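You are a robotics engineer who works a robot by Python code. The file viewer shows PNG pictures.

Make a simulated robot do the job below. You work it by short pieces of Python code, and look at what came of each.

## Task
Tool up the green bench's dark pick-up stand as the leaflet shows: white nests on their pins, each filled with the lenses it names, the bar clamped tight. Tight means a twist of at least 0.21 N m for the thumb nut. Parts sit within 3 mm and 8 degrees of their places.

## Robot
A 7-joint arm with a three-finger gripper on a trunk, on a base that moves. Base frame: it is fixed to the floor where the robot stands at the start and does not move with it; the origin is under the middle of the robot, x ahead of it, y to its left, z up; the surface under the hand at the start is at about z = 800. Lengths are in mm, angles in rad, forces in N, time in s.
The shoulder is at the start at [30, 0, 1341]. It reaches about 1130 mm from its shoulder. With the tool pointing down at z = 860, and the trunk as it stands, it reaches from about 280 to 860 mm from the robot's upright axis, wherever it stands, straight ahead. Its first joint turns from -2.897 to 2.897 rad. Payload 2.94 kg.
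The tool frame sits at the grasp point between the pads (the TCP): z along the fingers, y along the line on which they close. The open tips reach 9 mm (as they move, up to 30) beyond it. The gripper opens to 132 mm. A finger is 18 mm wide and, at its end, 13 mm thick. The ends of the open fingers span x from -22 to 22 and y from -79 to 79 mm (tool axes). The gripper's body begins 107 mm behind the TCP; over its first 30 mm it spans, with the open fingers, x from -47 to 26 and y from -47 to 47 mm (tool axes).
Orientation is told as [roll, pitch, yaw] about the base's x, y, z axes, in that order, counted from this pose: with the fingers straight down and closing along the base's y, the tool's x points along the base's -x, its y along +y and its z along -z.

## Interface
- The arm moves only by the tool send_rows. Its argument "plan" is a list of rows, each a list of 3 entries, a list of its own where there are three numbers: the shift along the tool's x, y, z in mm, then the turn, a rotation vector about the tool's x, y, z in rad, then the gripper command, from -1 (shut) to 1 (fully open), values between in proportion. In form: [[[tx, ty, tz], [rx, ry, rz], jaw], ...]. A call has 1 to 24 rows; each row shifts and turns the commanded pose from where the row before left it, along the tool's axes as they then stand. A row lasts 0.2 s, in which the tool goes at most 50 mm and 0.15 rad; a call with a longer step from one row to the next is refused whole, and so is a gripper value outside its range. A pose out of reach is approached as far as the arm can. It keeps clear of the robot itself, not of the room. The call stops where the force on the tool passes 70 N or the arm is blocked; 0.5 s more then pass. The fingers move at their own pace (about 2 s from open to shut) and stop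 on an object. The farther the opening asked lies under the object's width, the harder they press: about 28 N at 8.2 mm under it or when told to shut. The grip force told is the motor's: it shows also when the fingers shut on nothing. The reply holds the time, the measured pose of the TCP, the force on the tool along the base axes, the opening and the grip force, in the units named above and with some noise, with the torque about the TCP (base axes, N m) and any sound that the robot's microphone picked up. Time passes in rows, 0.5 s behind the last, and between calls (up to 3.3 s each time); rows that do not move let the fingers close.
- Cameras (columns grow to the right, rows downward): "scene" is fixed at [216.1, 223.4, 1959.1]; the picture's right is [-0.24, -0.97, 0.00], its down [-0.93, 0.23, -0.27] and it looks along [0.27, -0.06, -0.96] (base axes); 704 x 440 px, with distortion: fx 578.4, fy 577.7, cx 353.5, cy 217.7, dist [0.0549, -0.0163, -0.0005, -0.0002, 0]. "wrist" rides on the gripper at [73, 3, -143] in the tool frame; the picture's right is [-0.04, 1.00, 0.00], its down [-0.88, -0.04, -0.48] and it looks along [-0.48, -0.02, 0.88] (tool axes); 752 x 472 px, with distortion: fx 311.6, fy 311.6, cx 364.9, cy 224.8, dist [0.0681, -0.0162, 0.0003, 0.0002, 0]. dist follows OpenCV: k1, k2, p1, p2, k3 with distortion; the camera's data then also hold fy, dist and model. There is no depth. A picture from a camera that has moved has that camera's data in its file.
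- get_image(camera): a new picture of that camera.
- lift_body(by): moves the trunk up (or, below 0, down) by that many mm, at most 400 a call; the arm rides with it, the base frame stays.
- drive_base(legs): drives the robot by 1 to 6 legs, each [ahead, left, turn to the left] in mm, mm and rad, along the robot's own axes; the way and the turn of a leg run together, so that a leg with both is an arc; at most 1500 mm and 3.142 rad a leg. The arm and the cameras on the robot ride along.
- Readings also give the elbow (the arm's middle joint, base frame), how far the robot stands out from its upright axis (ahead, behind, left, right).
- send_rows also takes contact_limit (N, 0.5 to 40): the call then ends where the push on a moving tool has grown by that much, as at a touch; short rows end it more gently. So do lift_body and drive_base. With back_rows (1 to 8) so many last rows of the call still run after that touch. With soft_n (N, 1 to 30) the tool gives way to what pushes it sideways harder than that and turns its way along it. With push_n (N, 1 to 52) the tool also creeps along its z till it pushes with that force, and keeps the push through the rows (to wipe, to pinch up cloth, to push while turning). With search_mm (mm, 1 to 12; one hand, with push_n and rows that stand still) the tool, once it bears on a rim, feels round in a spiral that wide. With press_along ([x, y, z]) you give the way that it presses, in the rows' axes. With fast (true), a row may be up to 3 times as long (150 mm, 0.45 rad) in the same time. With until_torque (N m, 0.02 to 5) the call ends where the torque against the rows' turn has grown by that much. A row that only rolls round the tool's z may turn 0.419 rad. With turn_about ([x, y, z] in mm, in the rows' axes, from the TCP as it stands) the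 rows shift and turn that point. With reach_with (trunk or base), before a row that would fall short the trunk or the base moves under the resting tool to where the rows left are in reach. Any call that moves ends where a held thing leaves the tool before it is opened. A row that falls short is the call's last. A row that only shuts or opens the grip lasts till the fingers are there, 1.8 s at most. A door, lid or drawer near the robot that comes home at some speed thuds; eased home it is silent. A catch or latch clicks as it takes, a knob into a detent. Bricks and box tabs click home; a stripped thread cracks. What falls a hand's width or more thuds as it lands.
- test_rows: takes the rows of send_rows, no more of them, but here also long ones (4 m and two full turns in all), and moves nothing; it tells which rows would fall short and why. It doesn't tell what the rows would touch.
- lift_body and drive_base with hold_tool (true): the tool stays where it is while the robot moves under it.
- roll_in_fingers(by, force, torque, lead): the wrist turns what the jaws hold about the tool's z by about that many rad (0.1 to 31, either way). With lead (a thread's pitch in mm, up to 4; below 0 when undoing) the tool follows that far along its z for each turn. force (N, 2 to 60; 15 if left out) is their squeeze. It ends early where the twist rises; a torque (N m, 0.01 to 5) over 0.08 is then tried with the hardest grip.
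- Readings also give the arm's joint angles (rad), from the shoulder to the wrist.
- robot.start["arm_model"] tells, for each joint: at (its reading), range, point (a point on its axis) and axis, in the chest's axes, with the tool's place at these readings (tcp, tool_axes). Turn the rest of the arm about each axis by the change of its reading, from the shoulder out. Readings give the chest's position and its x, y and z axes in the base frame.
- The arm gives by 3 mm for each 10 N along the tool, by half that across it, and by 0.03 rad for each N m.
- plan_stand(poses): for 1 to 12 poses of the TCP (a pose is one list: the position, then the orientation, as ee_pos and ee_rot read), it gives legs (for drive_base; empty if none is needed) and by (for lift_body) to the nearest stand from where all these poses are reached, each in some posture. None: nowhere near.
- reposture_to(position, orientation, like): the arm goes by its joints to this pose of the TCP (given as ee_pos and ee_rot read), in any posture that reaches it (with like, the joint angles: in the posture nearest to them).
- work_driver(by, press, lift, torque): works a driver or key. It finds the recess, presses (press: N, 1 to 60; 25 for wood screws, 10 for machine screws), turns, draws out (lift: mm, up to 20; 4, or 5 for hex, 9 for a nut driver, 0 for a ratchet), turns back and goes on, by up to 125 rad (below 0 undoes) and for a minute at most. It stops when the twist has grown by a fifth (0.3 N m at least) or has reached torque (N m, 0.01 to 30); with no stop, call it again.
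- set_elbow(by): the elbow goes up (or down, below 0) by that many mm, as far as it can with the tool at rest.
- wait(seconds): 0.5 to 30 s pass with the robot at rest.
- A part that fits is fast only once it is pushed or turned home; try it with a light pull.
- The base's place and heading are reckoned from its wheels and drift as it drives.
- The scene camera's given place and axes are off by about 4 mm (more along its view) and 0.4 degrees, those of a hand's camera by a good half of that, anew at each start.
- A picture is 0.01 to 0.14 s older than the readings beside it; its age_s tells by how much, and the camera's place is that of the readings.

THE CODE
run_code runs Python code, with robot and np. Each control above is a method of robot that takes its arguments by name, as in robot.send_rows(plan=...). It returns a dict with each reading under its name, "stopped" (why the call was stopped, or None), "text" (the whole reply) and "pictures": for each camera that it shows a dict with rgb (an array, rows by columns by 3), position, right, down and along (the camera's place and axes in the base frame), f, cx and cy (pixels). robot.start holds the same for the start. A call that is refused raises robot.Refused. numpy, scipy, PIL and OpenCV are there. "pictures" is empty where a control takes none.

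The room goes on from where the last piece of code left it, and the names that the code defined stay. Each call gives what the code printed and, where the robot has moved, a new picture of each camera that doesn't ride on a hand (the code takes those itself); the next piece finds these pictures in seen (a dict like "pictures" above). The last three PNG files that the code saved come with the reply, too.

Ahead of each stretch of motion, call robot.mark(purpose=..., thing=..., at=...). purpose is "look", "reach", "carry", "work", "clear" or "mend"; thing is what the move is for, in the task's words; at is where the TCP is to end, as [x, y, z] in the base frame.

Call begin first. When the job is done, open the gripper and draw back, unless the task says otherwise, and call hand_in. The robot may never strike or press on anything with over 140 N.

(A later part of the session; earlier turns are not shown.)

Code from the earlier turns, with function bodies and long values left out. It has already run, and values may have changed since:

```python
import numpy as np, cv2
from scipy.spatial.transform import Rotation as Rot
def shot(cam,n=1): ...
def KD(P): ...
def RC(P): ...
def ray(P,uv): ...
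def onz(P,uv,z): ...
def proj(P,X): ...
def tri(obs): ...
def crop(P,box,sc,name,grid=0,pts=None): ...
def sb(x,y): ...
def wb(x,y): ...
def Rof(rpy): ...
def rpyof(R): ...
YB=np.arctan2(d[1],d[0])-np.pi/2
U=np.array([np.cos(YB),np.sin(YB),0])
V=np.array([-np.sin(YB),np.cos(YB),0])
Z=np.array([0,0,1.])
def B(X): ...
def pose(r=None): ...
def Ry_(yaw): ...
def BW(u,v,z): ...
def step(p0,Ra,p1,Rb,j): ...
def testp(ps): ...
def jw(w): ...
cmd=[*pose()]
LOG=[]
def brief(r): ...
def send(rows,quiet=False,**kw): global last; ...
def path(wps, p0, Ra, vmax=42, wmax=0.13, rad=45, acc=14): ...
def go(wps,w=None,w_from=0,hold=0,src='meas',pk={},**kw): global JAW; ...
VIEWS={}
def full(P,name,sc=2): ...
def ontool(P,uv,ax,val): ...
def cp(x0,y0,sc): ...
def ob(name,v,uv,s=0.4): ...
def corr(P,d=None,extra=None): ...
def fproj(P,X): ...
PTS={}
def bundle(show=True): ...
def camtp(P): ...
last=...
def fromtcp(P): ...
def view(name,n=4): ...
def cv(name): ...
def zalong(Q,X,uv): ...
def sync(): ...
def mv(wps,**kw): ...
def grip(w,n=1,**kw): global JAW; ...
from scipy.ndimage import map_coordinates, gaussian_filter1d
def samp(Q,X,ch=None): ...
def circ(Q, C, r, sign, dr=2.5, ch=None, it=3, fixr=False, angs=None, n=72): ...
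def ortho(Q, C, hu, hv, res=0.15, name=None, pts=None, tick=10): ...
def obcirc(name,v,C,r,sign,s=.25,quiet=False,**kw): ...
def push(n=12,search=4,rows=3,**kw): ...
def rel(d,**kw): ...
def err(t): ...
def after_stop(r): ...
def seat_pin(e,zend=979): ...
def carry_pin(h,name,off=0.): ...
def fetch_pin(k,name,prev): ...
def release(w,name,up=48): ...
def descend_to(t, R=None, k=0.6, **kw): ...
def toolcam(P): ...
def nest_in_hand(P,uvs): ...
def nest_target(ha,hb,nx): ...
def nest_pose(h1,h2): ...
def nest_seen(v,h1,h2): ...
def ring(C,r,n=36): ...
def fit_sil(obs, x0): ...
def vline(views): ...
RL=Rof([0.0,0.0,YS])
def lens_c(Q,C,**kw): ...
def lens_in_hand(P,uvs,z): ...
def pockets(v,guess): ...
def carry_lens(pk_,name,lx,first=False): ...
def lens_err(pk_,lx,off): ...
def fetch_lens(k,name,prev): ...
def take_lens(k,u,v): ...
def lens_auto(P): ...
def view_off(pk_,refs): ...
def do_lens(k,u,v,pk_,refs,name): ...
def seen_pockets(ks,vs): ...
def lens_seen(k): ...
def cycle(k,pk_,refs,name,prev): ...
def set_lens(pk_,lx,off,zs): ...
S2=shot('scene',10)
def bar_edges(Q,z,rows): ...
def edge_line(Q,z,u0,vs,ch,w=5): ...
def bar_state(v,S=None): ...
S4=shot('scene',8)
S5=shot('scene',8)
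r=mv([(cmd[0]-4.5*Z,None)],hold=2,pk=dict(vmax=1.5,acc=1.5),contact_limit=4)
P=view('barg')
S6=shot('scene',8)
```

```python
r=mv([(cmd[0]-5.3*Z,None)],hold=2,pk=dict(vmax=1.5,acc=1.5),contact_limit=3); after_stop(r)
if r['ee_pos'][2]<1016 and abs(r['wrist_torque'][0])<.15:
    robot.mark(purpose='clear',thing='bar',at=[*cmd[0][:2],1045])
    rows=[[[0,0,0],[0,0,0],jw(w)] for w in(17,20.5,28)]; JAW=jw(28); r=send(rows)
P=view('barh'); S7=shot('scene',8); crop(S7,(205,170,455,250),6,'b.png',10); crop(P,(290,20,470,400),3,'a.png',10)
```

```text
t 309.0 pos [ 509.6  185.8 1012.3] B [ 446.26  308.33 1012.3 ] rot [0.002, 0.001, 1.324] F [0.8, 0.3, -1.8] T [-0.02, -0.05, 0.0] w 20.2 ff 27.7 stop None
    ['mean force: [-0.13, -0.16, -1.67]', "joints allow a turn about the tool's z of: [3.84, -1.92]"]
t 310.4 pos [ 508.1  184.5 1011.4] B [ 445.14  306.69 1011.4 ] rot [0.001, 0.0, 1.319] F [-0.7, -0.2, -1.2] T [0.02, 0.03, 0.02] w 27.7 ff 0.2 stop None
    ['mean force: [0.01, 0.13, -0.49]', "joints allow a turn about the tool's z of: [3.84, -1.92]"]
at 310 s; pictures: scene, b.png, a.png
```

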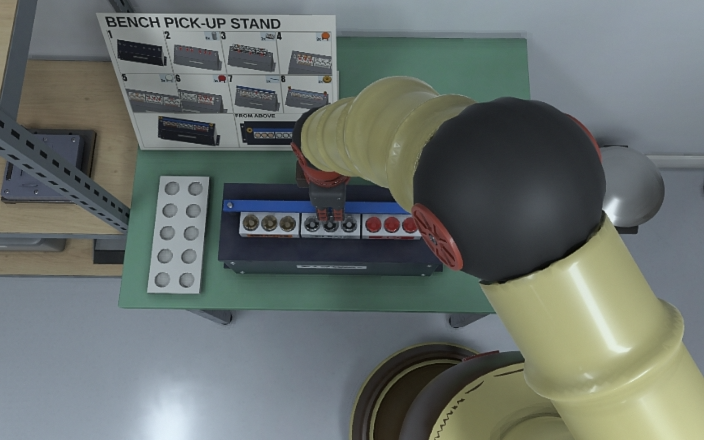

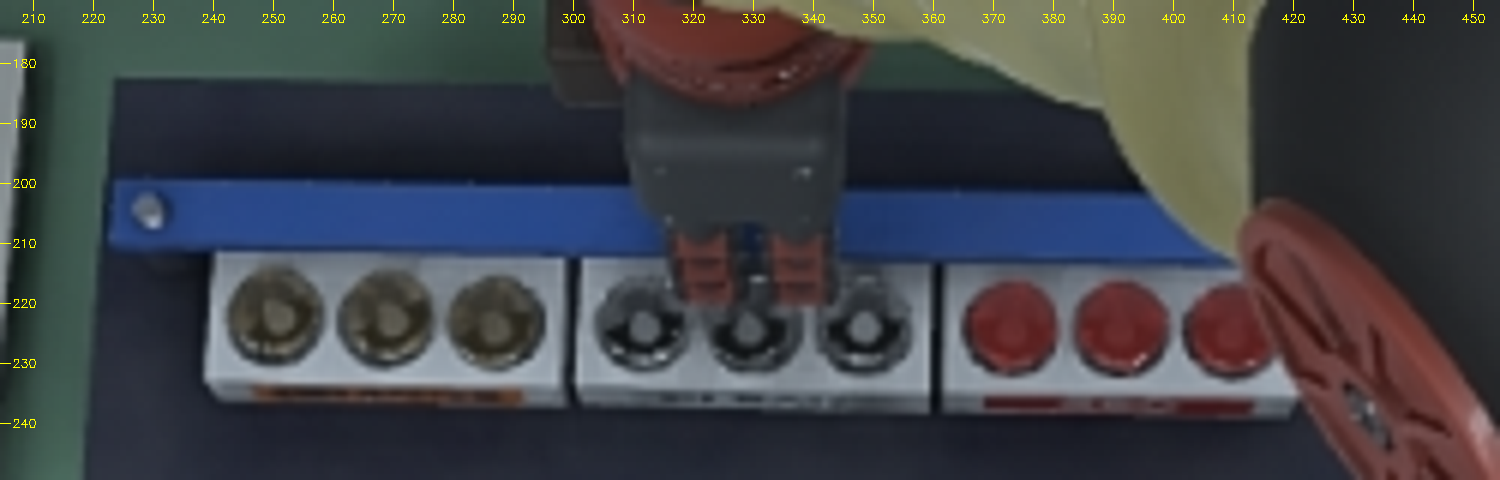

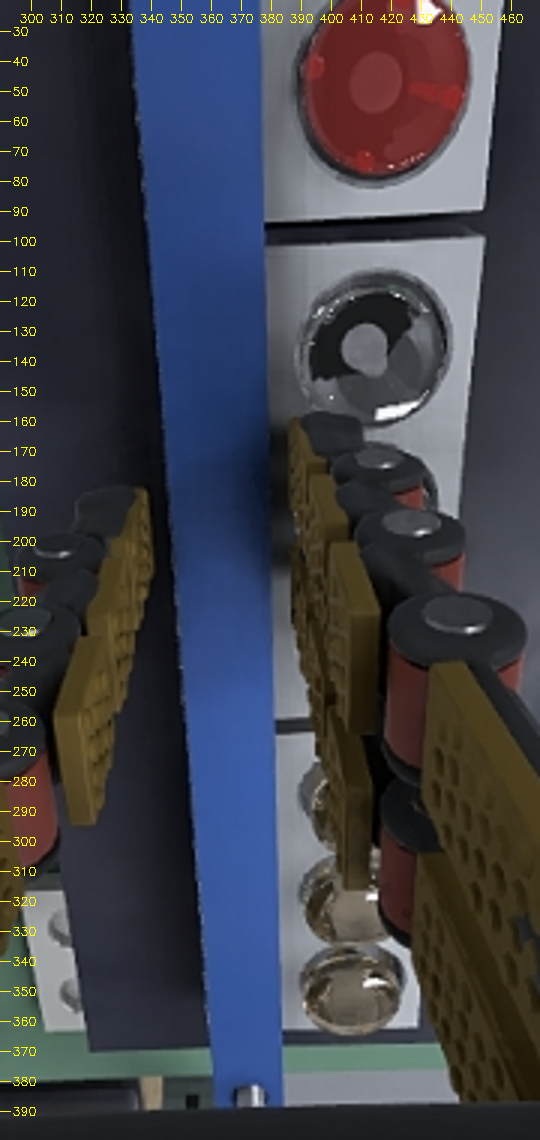

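```python
sync(); p=cmd[0].copy(); t=PTS['nutL']
robot.mark(purpose='reach',thing='thumb nut',at=[*t[:2],835.5])
r=mv([(p+[0,0,32],None),(BW(563,360,1040),RL),([*t[:2],870],None)],w=44,w_from=2,hold=2,pk=dict(acc=10,rad=40))
P=view('nLa'); crop(P,(250,90,500,290),5,'a.png',10)
crop(VIEWS['amba'],(680,255,752,340),10,'b.png',10)
S8=shot('scene',8); crop(S8,(205,170,455,250),6,'c.png',10)
Q=corr(P); C,rr,n=circ(Q,PTS['nutL'],14.5,-1,dr=3,ch=[1,0,-1]); print(B(C),rr,n)
```

```text
t 313.3 pos [642.3 211.1 872.1] B [568.29 366.28 872.1 ] rot [0.001, 0.0, 1.319] F [0.1, 0.3, 0.4] T [-0.02, -0.03, 0.01] w 44.0 ff 0.1 stop None
    ['mean force: [-0.16, 0.27, -0.1]', "joints allow a turn about the tool's z of: [4.014, -1.92]"]
[568.11 364.9  814.95] 14.623107946220456 72
at 313 s; pictures: scene, a.png, b.png, c.png
```

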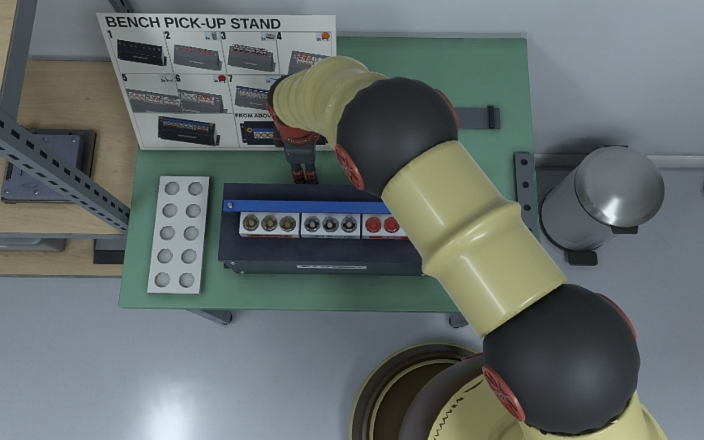

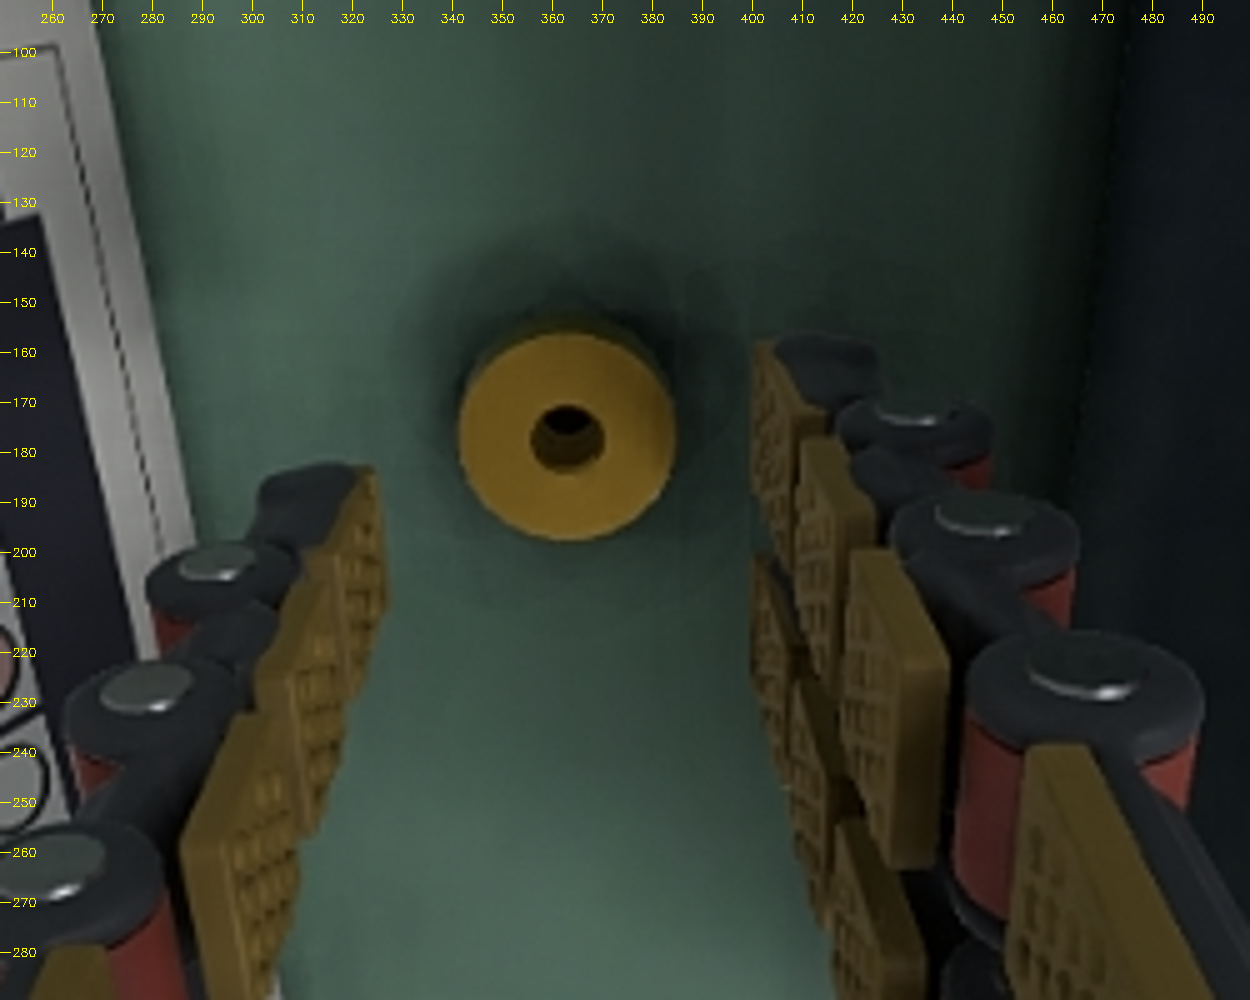

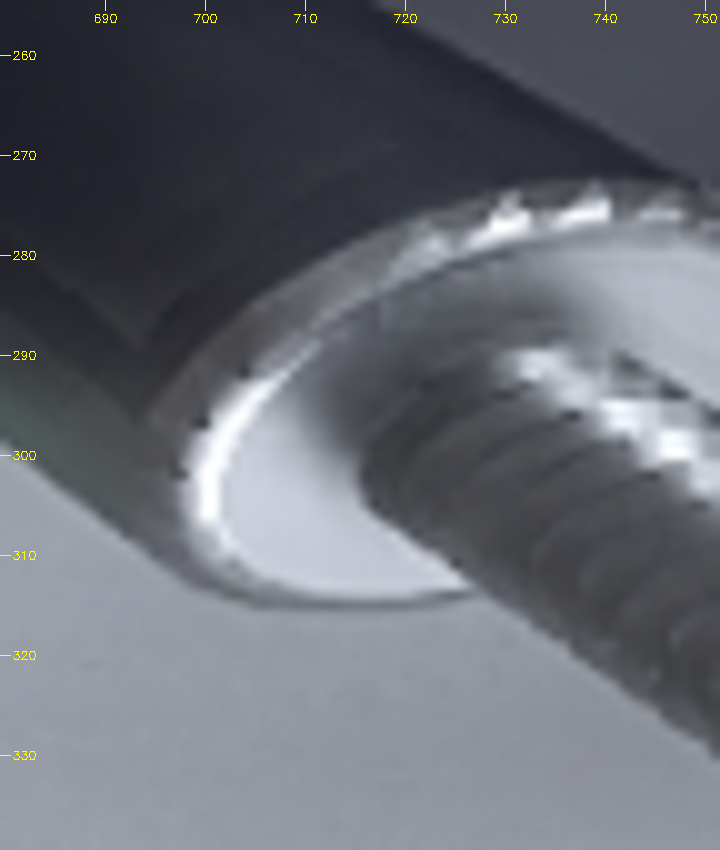

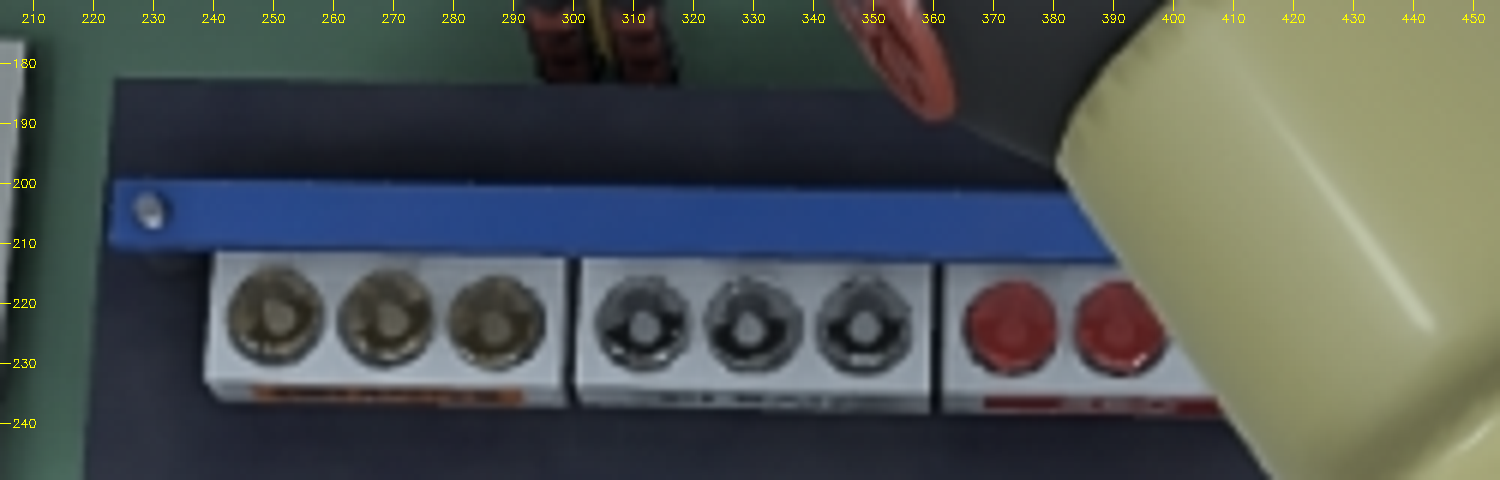

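```python
def take_nut(C,v):
    t=BW(B(C)[0]+0.3,B(C)[1],836)
    r=descend_to(t,hold=1,k=.6,pk=dict(acc=7))
    e=err(t)
    r=mv([(cmd[0]+e*np.array([.5,.5,.8])+1e-3,None)],w=19,w_from=0,hold=4)
    P=view(v); crop(P,(290,130,450,250),7,'a.png',10)
    C,rr,n=circ(corr(P),C,14.6,-1,dr=3,ch=[1,0,-1],angs=np.r_[np.linspace(.6,2.5,20),np.linspace(-.6,-2.5,20)],fixr=True); nx=P['tR'].T@(C-P['tp']); print('nut in tool',nx,n)
    C2,rr,n=circ(corr(P),C,5,1,dr=2,ch=[1,0,0]); print('hole in tool',P['tR'].T@(C2-P['tp']),rr,n); return P['tR'].T@(C2-P['tp'])
nx=take_nut(C,'nLb')
```

```text
t 314.5 pos [641.3 210.1 834.5] B [567.57 365.06 834.5 ] rot [0.001, 0.0, 1.319] F [0.1, 0.6, 0.9] T [-0.02, 0.01, -0.03] w 44.0 ff 0.0 stop None
    ["joints allow a turn about the tool's z of: [4.014, -1.92]"]
t 315.6 pos [642.9 209.8 834.2] B [569.2  365.17 834.2 ] rot [-0.003, 0.001, 1.325] F [0.3, 0.4, -0.2] T [0.01, -0.01, 0.0] w 28.4 ff 24.6 stop None
    ['mean force: [0.24, -0.28, 0.15]', "joints allow a turn about the tool's z of: [4.014, -1.92]"]
nut in tool [ 0.85  0.89 19.25] 39
hole in tool [ 0.76  0.87 19.25] 4.848158404061716 60
at 316 s; pictures: scene, a.png
```

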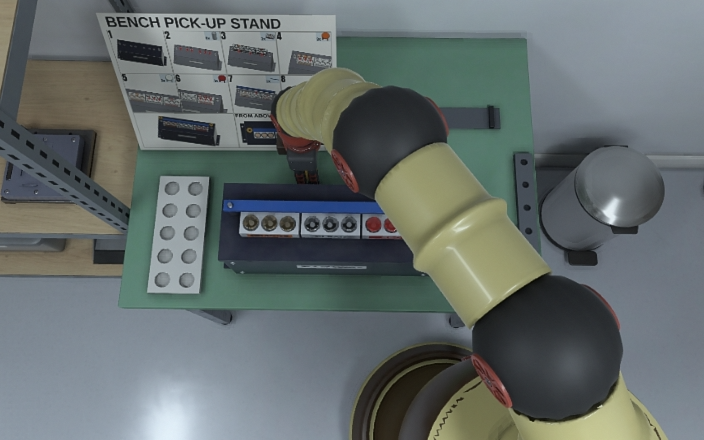

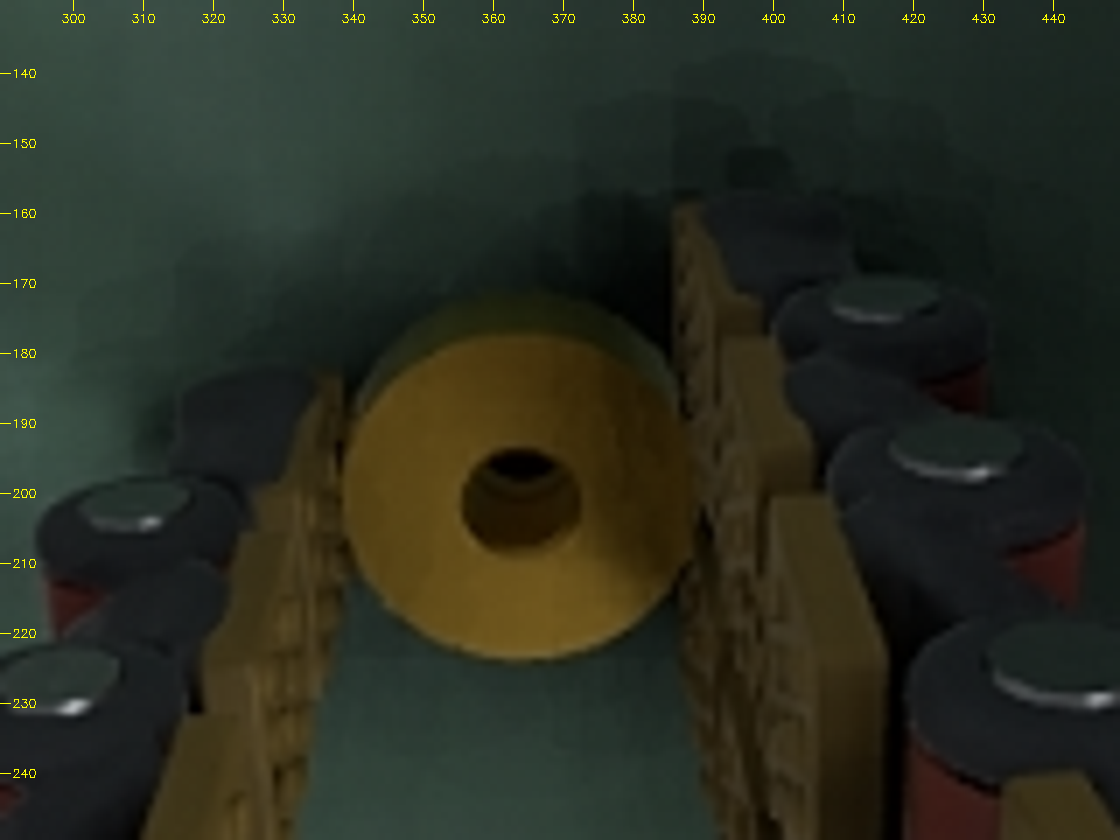

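```python
SL=BW(444.3,487.4,990.3)
t=SL-RL@np.r_[nx[:2],0]; cmd[0][2]=pose()[0][2]; p=cmd[0].copy()
robot.mark(purpose='carry',thing='thumb nut',at=[*t[:2],1022])
r=mv([(p+[0,0,140],None),(p+[0,0,220]+15*V-10*U,None),([*t[:2],1058],None),([*t[:2],1034],None)],hold=2,pk=dict(acc=10,rad=35))
P=view('nLc'); crop(P,(280,20,480,260),5,'a.png',10,pts=proj(corr(P),[SL,SL-9*Z])); print('err',B(err([*t[:2],1034])))
```

```text
t 318.8 pos [ 554.1  358.8 1036.1] B [ 445.68  486.96 1036.1 ] rot [-0.003, 0.001, 1.325] F [-0.1, 1.0, 0.2] T [-0.04, 0.02, 0.0] w 28.4 ff 24.7 stop None
    ['mean force: [0.1, -0.09, -1.17]', "joints allow a turn about the tool's z of: [3.665, -2.269]"]
err [-0.52  1.2  -2.1 ]
at 319 s; pictures: scene, a.png
```

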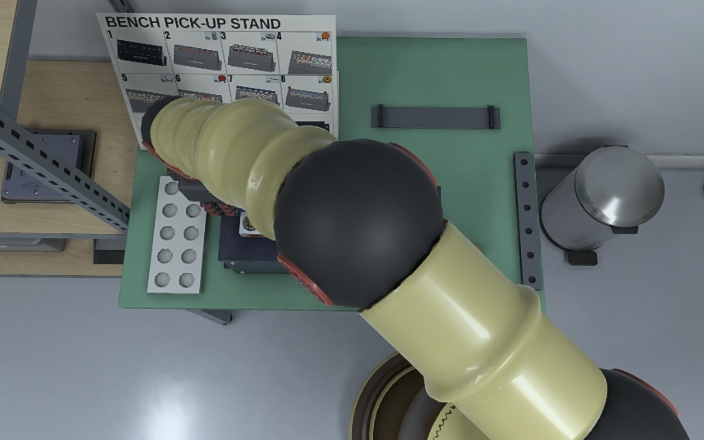

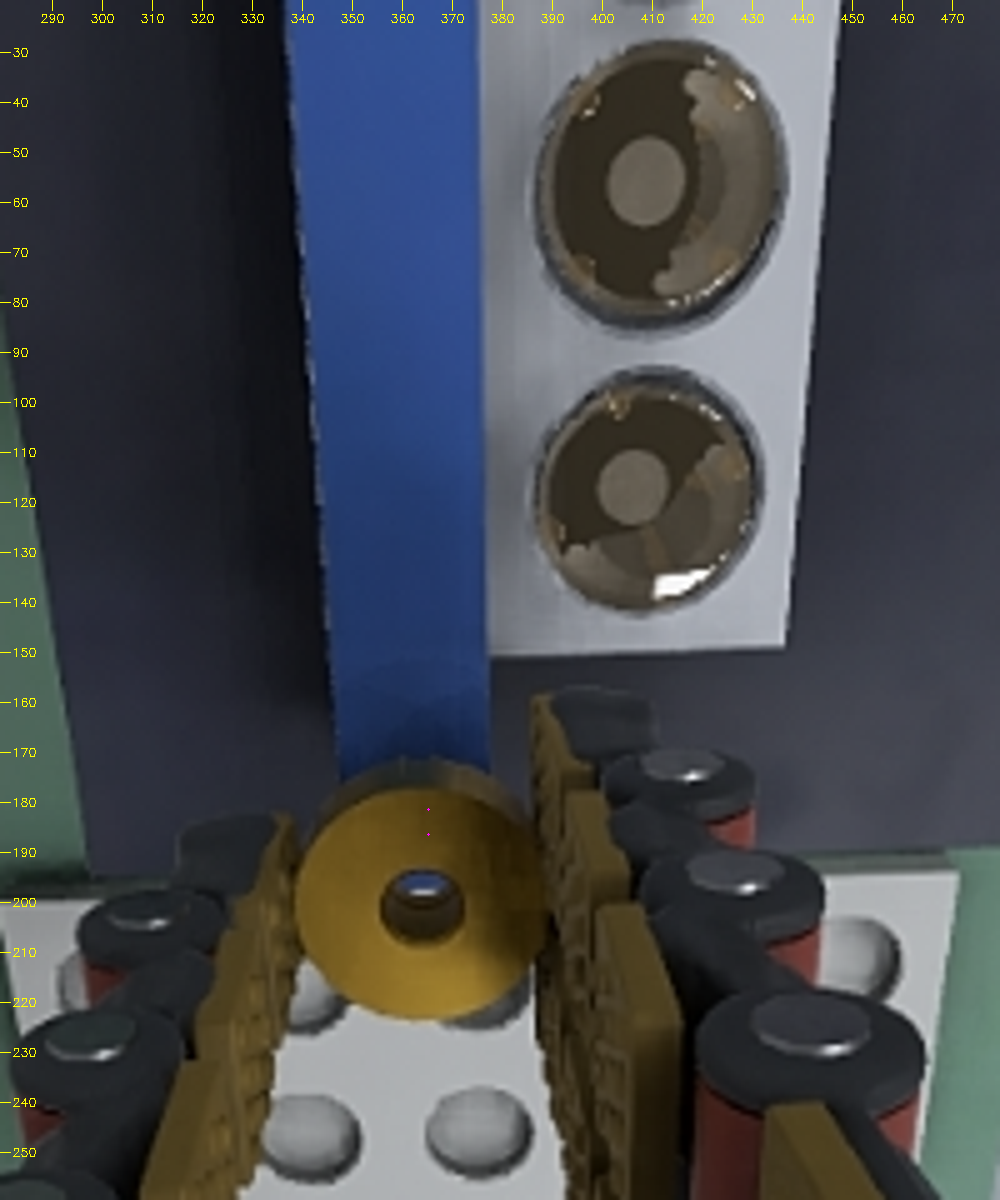

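```python
def edge_v(Q,z,v0,us,ch,w=4):
    out=[]
    for u in us:
        vv=np.arange(v0-w,v0+w,.05); X=np.array([BW(u+du,v_,z) for du in(-1,0,1) for v_ in vv]).reshape(3,-1,3); I=samp(Q,X,ch).mean(0); G=np.abs(gaussian_filter1d(I,8,order=1,mode='nearest')); out.append(vv[G.argmax()])
    return np.round(out,2)
Q=corr(VIEWS['nLc'])
kb=bar_edges(Q,981.4,list(range(10,150,10))); print('bar at stud',np.polyval(kb,487.4))
k=edge_line(Q,950.2,497,list(range(400,500,6)),[-.5,1,-.5]); print('back edge at stud',k[1]+k[0]*178, 'stud u',k[1]+k[0]*178-53.15)
print('left edge',edge_v(Q,950.2,508.5,[490,485,480,395,385,375,365],[0,1,0]))
Qs=corr(S2); print('scene: left edge',edge_v(Qs,950.2,508.5,[490,480,470,420,400,380],[-.5,1,-.5]),'right edge',edge_v(Qs,950.2,109.5,[490,480,470,420,400,380],[-.5,1,-.5]))
Qh=cv('h1a'); print('h1a left edge',edge_v(Qh,950.2,508.5,[490,480,420,400,380],[-.5,1,-.5]),'post',B(circ(Qh,BW(444.3,487.3,973.2),9.6,-1,dr=1.5)[0]))
print('pocket',B(circ(Q,PTS['aP1'],14,1,dr=1.2)[0]),B(PTS['aP1']))
```

```text
width 20.34 slope -0.0027 res 0.04
bar at stud 445.88030985650937
back edge at stud 498.66640310289915 stud u 445.5164031028992
left edge [511.25 510.35 511.35 507.1  510.75 512.1  512.05]
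scene: left edge [508.05 508.95 508.25 508.   508.1  508.2 ] right edge [109.9  110.1  110.25 109.5  108.5  108.7 ]
h1a left edge [508.65 508.75 508.75 508.55 508.5 ] post [444.35 486.99 973.2 ]
pocket [415.22 449.87 973.29] [415.   450.12 973.29]
at 319 s; pictures: none, as the robot has not moved
```

```python
r=rel(0.5*U+1.6*V-10*Z,hold=1)
r=push(5,0,rows=7,soft_n=1)
P=view('nLd'); crop(P,(280,100,480,260),6,'a.png',10)
```

```text
t 319.6 pos [ 554.2  361.8 1024.6] B [ 445.02  489.89 1024.6 ] rot [-0.003, 0.001, 1.325] F [0.6, 0.2, -0.7] T [0.02, -0.03, 0.0] w 28.4 ff 24.8 stop None
    ["joints allow a turn about the tool's z of: [3.665, -2.269]"]
t 321.1 pos [ 553.5  360.5 1021.4] B [ 444.68  488.45 1021.4 ] rot [-0.001, 0.002, 1.323] F [-0.3, 0.2, 4.5] T [-0.02, 0.06, -0.02] w 27.8 ff 24.7 stop None
    ['mean force: [-0.63, -1.88, 2.1]', "joints allow a turn about the tool's z of: [3.665, -2.269]"]
at 321 s; pictures: scene, a.png
```

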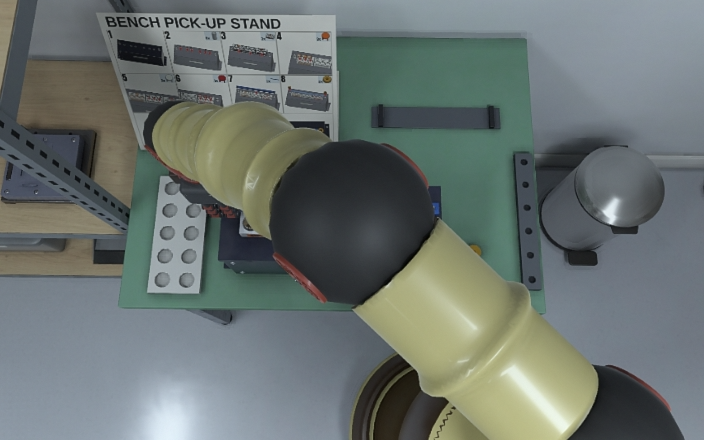

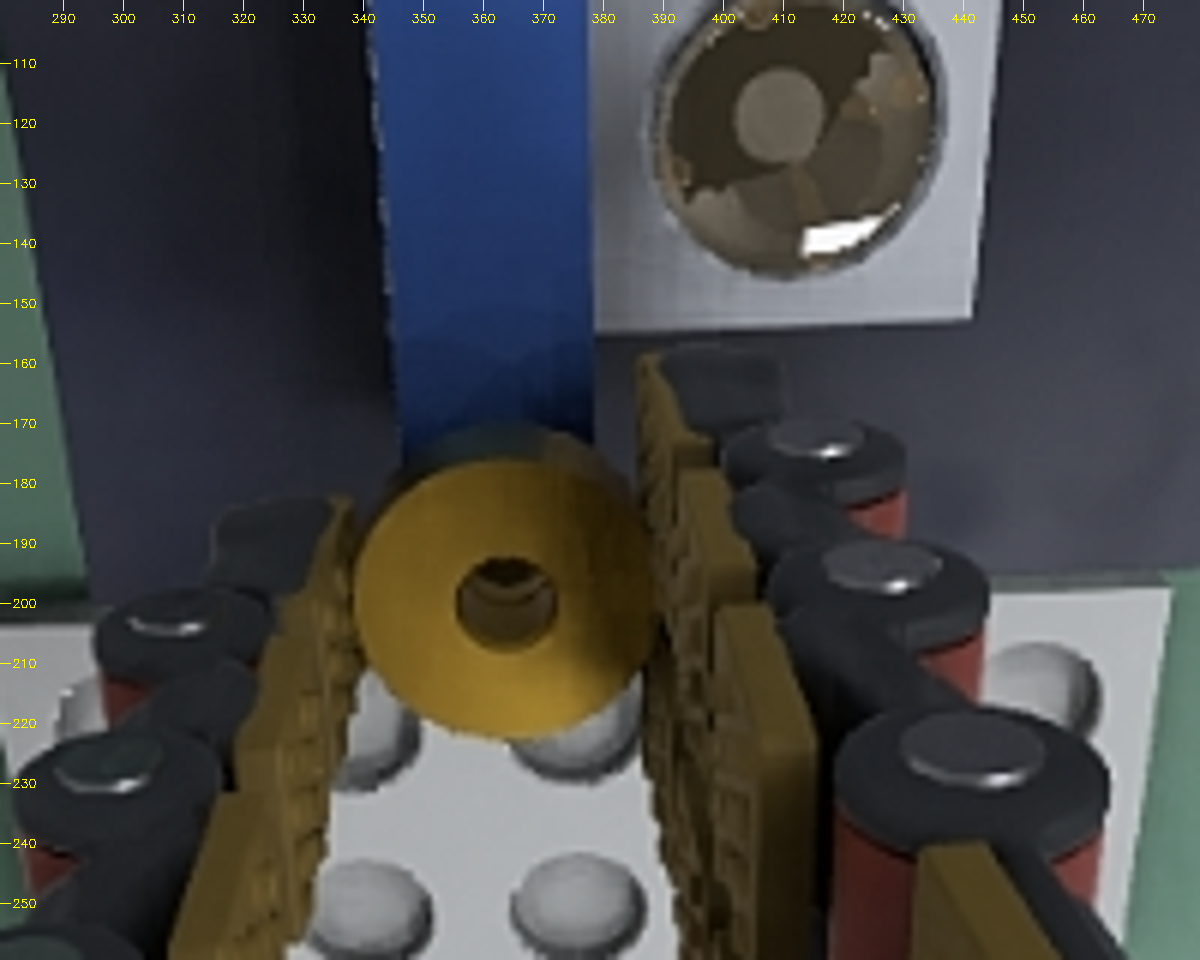

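```python
robot.mark(purpose='work',thing='thumb nut',at=[*pose()[0][:2],1015])
def roll(by,**kw):
    global last,JAW
    r=robot.roll_in_fingers(by=by,**kw); last=r; LOG.append(r); brief(r); JAW=jw(r['width']); return r
r=roll(6.3,lead=1.25,torque=0.3,force=15)
P=view('nLe'); crop(P,(250,60,500,280),5,'a.png',10)
```

```text
t 338.6 pos [ 553.4  360.2 1020.4] B [ 444.65  488.14 1020.4 ] rot [-0.004, -0.003, -1.827] F [1.2, -0.4, 0.2] T [-0.04, -0.03, -0.02] w 42.4 ff 0.1 stop None
    ['mean force: [0.0, -0.04, 0.2]', 'fingers rolled: 6.301', 'strokes: 3']
at 339 s; pictures: scene, a.png
```

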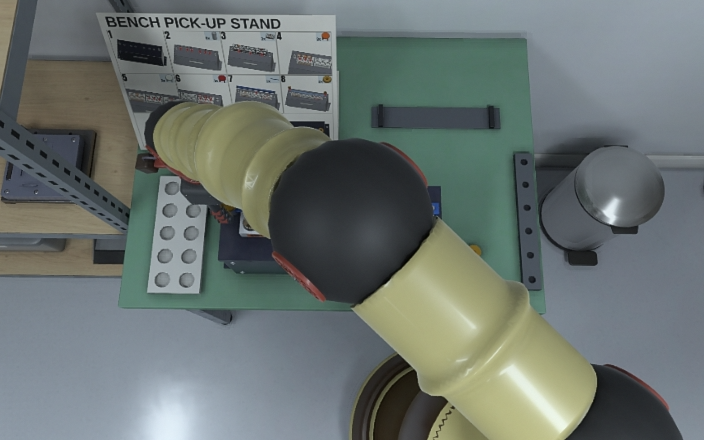

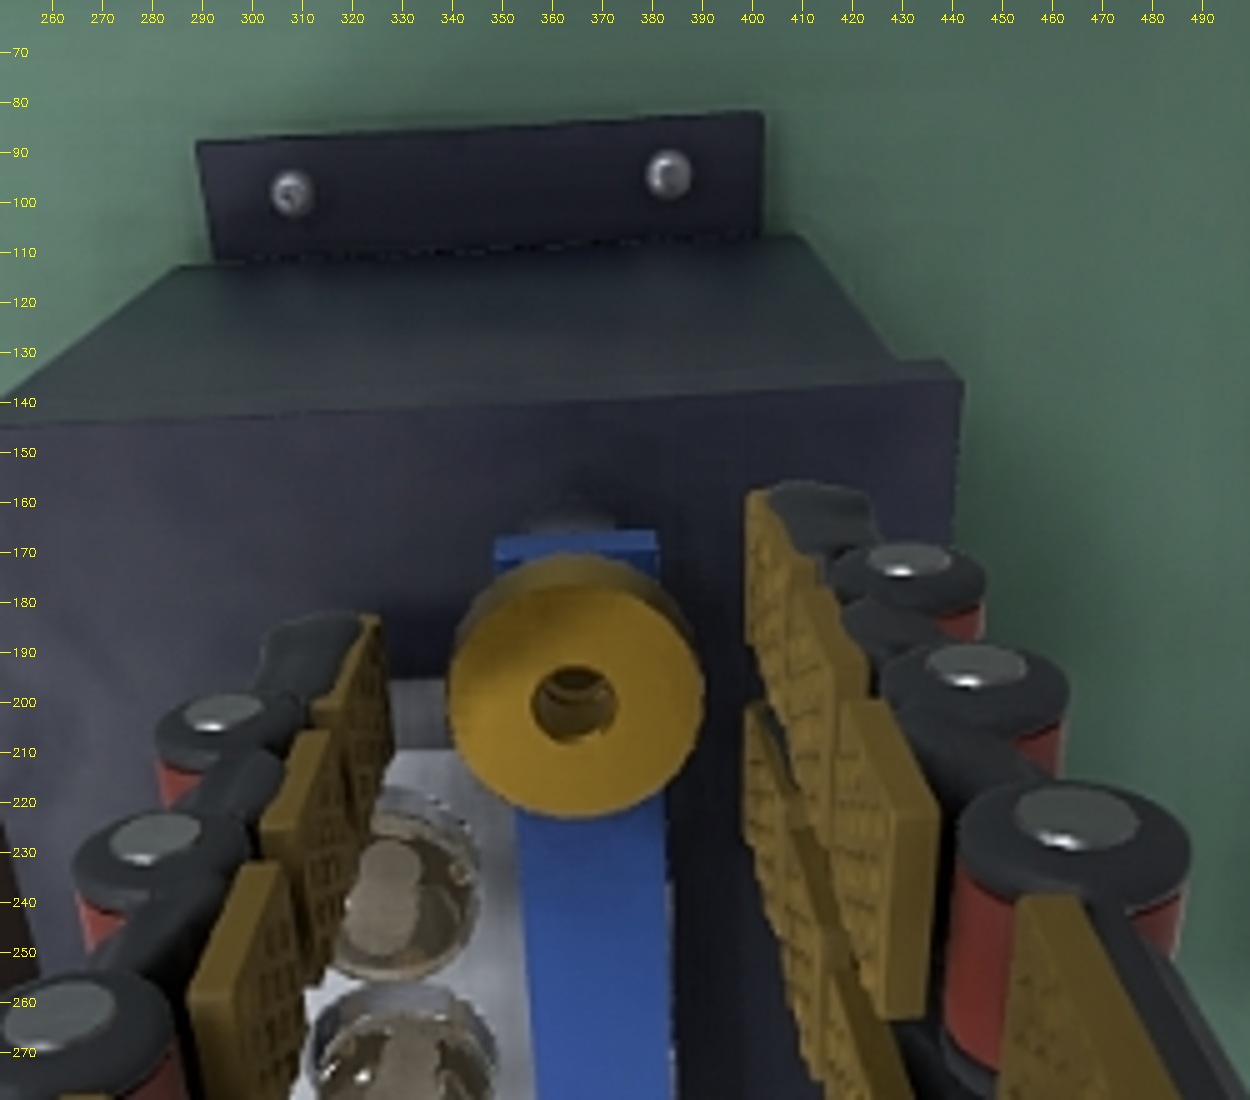

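```python
r=roll(31,lead=1.25,torque=0.3,force=15)
print(r['text'])
P=view('nLf'); crop(P,(250,60,500,280),5,'a.png',10)
```

```text
t 406.8 pos [ 553.6  359.6 1017.4] B [ 445.    487.61 1017.4 ] rot [-0.004, 0.0, -2.012] F [-0.2, 0.7, -0.8] T [-0.02, -0.02, -0.04] w 42.4 ff 0.0 stop None
    ['mean force: [-1.03, 0.14, 0.1]', 'fingers rolled: 19.024', 'strokes: 7']
time: 406.8
ee_pos: [553.6, 359.6, 1017.4]
ee_rot: [-0.004, 0.0, -2.012]
force: [-0.2, 0.7, -0.8]
mean force: [-1.03, 0.14, 0.1]
wrist_torque: [-0.02, -0.02, -0.04]
width: 42.4
finger_force: 0.0
joint angles: [-0.6, 0.553, 0.583, 1.335, 0.005, 0.667, 2.608]
elbow: [308.0, 189.5, 1588.6]
trunk travel left (down, up): [-405.0, 135.0]
robot x, y, heading: [0.3, -2.3, 0.004]
stands out: [620.0, 270.0, 449.0, 270.0]
chest position: [6.4, 5.2, 1340.3]
chest axes: [[1.0, 0.0, -0.0049], [0.0, 1.0, -0.0039], [0.0049, 0.0039, 1.0]]
fingers rolled: 19.024
strokes: 7
at 407 s; pictures: scene, a.png
```

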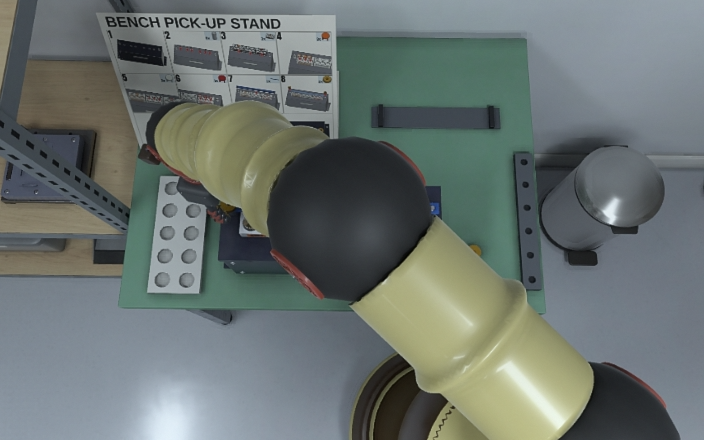

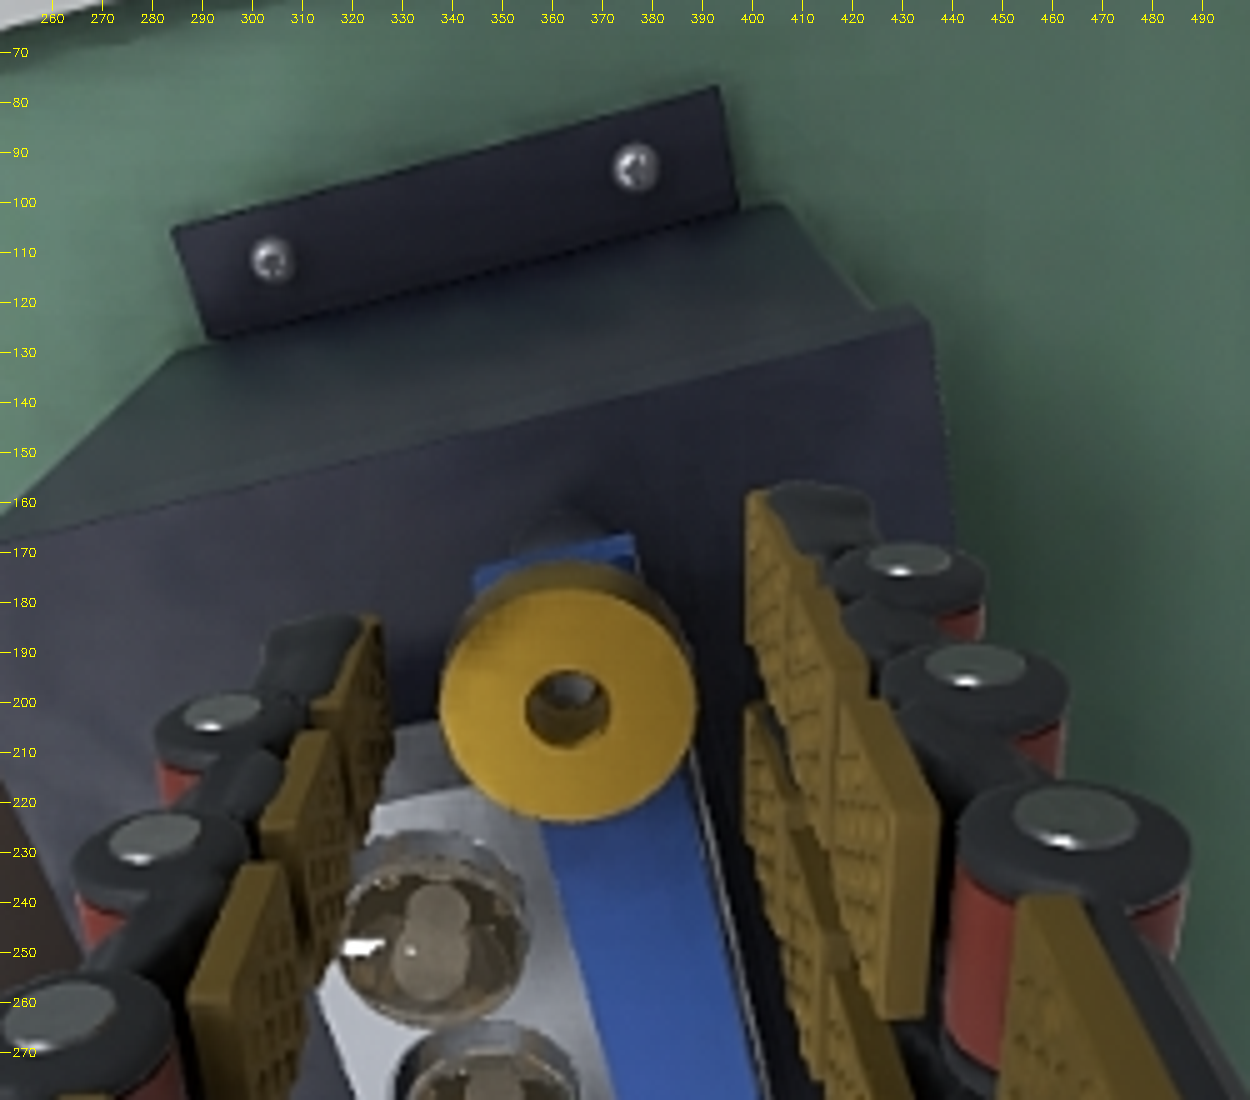

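```python
r=roll(16,lead=1.25,torque=0.3,force=15)
P=view('nLg'); crop(P,(250,60,500,280),5,'a.png',10)
```

```text
t 430.7 pos [ 549.8  359.3 1016.5] B [ 441.4   486.36 1016.5 ] rot [-0.001, 0.011, -0.252] F [0.6, -0.2, -0.1] T [0.02, 0.0, 0.0] w 42.6 ff 0.0 stop the twist at the wrist rose to the torque asked for
    ['mean force: [0.15, 0.61, -0.08]', 'fingers rolled: 1.693', 'strokes: 3', 'stopped: the twist at the wrist rose to the torque asked for']
at 431 s; pictures: scene, a.png
```

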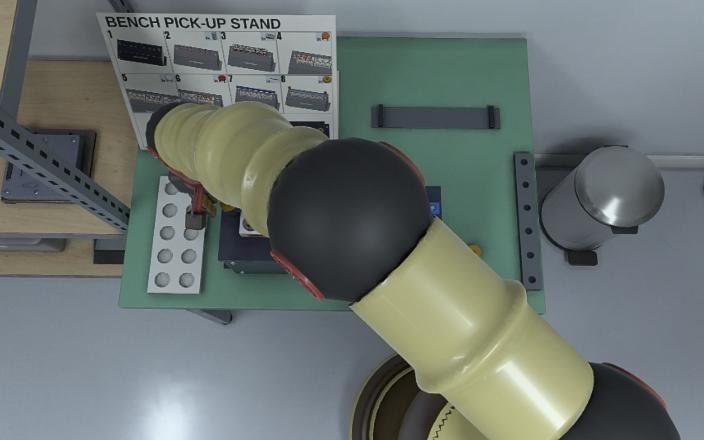

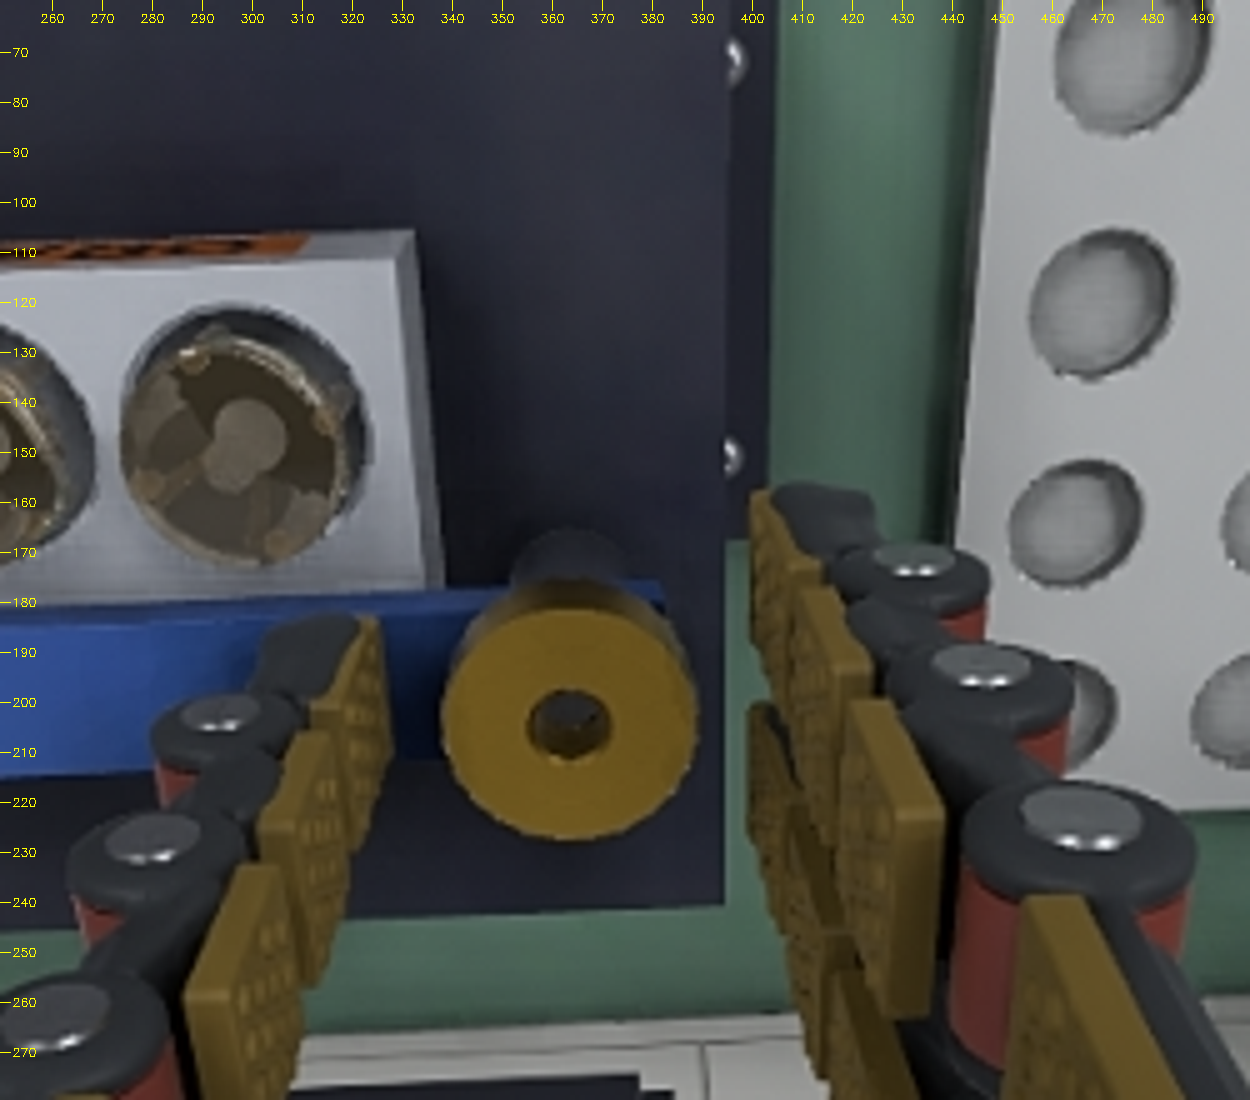

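```python
def nut_top(v,C,z):
    Q=corr(VIEWS[v]); C,rr,n=circ(Q,[*C[:2],z],4.85,1,dr=3,ch=[1,0,-1],it=4); return Q,C,rr,n
obs=[]
for v in('nLf','nLg'):
    Q,C,rr,n=nut_top(v,SL,996); print(v,B(C),rr,n); obs.append((Q,fproj(Q,C[None])[0]))
print('top',B(tri(obs)[0]),tri(obs)[1])
Q=corr(VIEWS['nLg']); c=cp(250,60,5)
A=onz(Q,c(571,608),996); print('nut near edge',B(A),'nut height',996-zalong(Q,A,c(571,578))[2])
for z in(981.4,982.4): print(z,'bar front/back edge',B(onz(Q,c(420,612),z)),B(onz(Q,c(420,759),z)),'bar bottom',zalong(Q,onz(Q,c(420,612),z),c(420,592))[2])
crop(VIEWS['nLg'],(325,160,405,235),13,'a.png',10)
```

```text
nLf [445.15 487.36 996.  ] 4.625231893954063 62
nLg [442.92 486.81 996.  ] 4.380971902681929 72
top [444.58 486.41 992.94] [0.42, 0.42]
nut near edge [428.77 487.62 996.  ] nut height 10.160768484778714
981.4 bar front/back edge [433.85 469.03 981.4 ] [453.47 467.29 981.4 ] bar bottom 974.7074522037142
982.4 bar front/back edge [433.49 469.15 982.4 ] [453.   467.42 982.4 ] bar bottom 975.7448167245464
at 431 s; pictures: a.png
```

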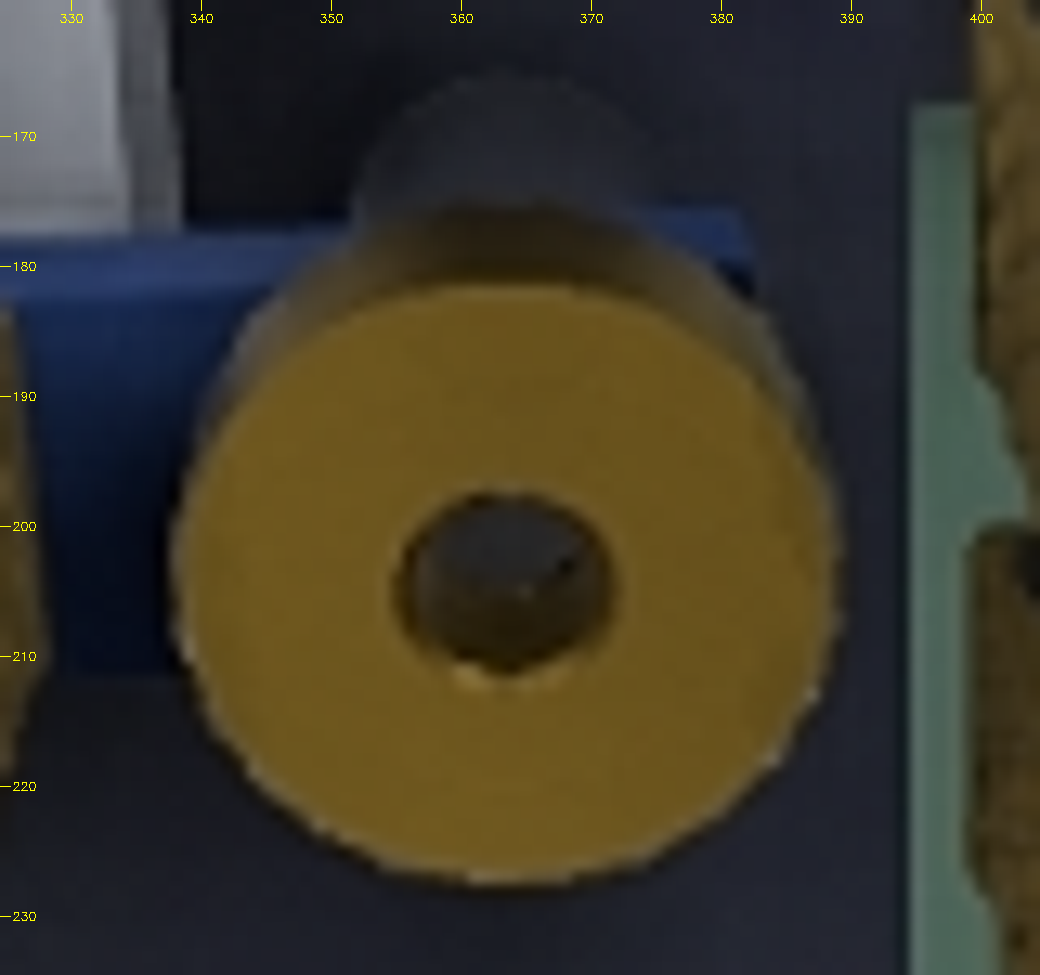

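```python
sync(); p=cmd[0].copy(); t=PTS['nutR']; RN=Ry_(YB)
robot.mark(purpose='clear',thing='thumb nut',at=[*p[:2],1050])
robot.mark(purpose='reach',thing='second thumb nut',at=[*t[:2],836])
r=mv([(p+[0,0,40],None),(BW(412,50,1052),RN),([*t[:2],980],None),([*t[:2],872],None)],w=44,w_from=3,hold=2,pk=dict(acc=10,rad=40))
P=view('nRa'); crop(P,(250,90,500,290),5,'a.png',10)
S9=shot('scene',8); crop(S9,(205,170,455,250),6,'c.png',10)
Q=corr(P); C,rr,n=circ(Q,[*t[:2],814.95],14.5,-1,dr=3,ch=[1,0,-1]); print(B(C),rr,n)
```

```text
t 435.8 pos [401.8 -77.6 871.8] B [408.38  26.25 871.8 ] rot [-0.001, -0.001, -0.252] F [0.2, 0.1, 0.5] T [0.0, -0.02, 0.03] w 44.1 ff 0.1 stop None
    ['mean force: [0.12, -0.1, -0.12]', "joints allow a turn about the tool's z of: [5.76, -5.76]"]
[406.23  26.18 814.95] 14.653715008035233 72
at 436 s; pictures: scene, a.png, c.png
```

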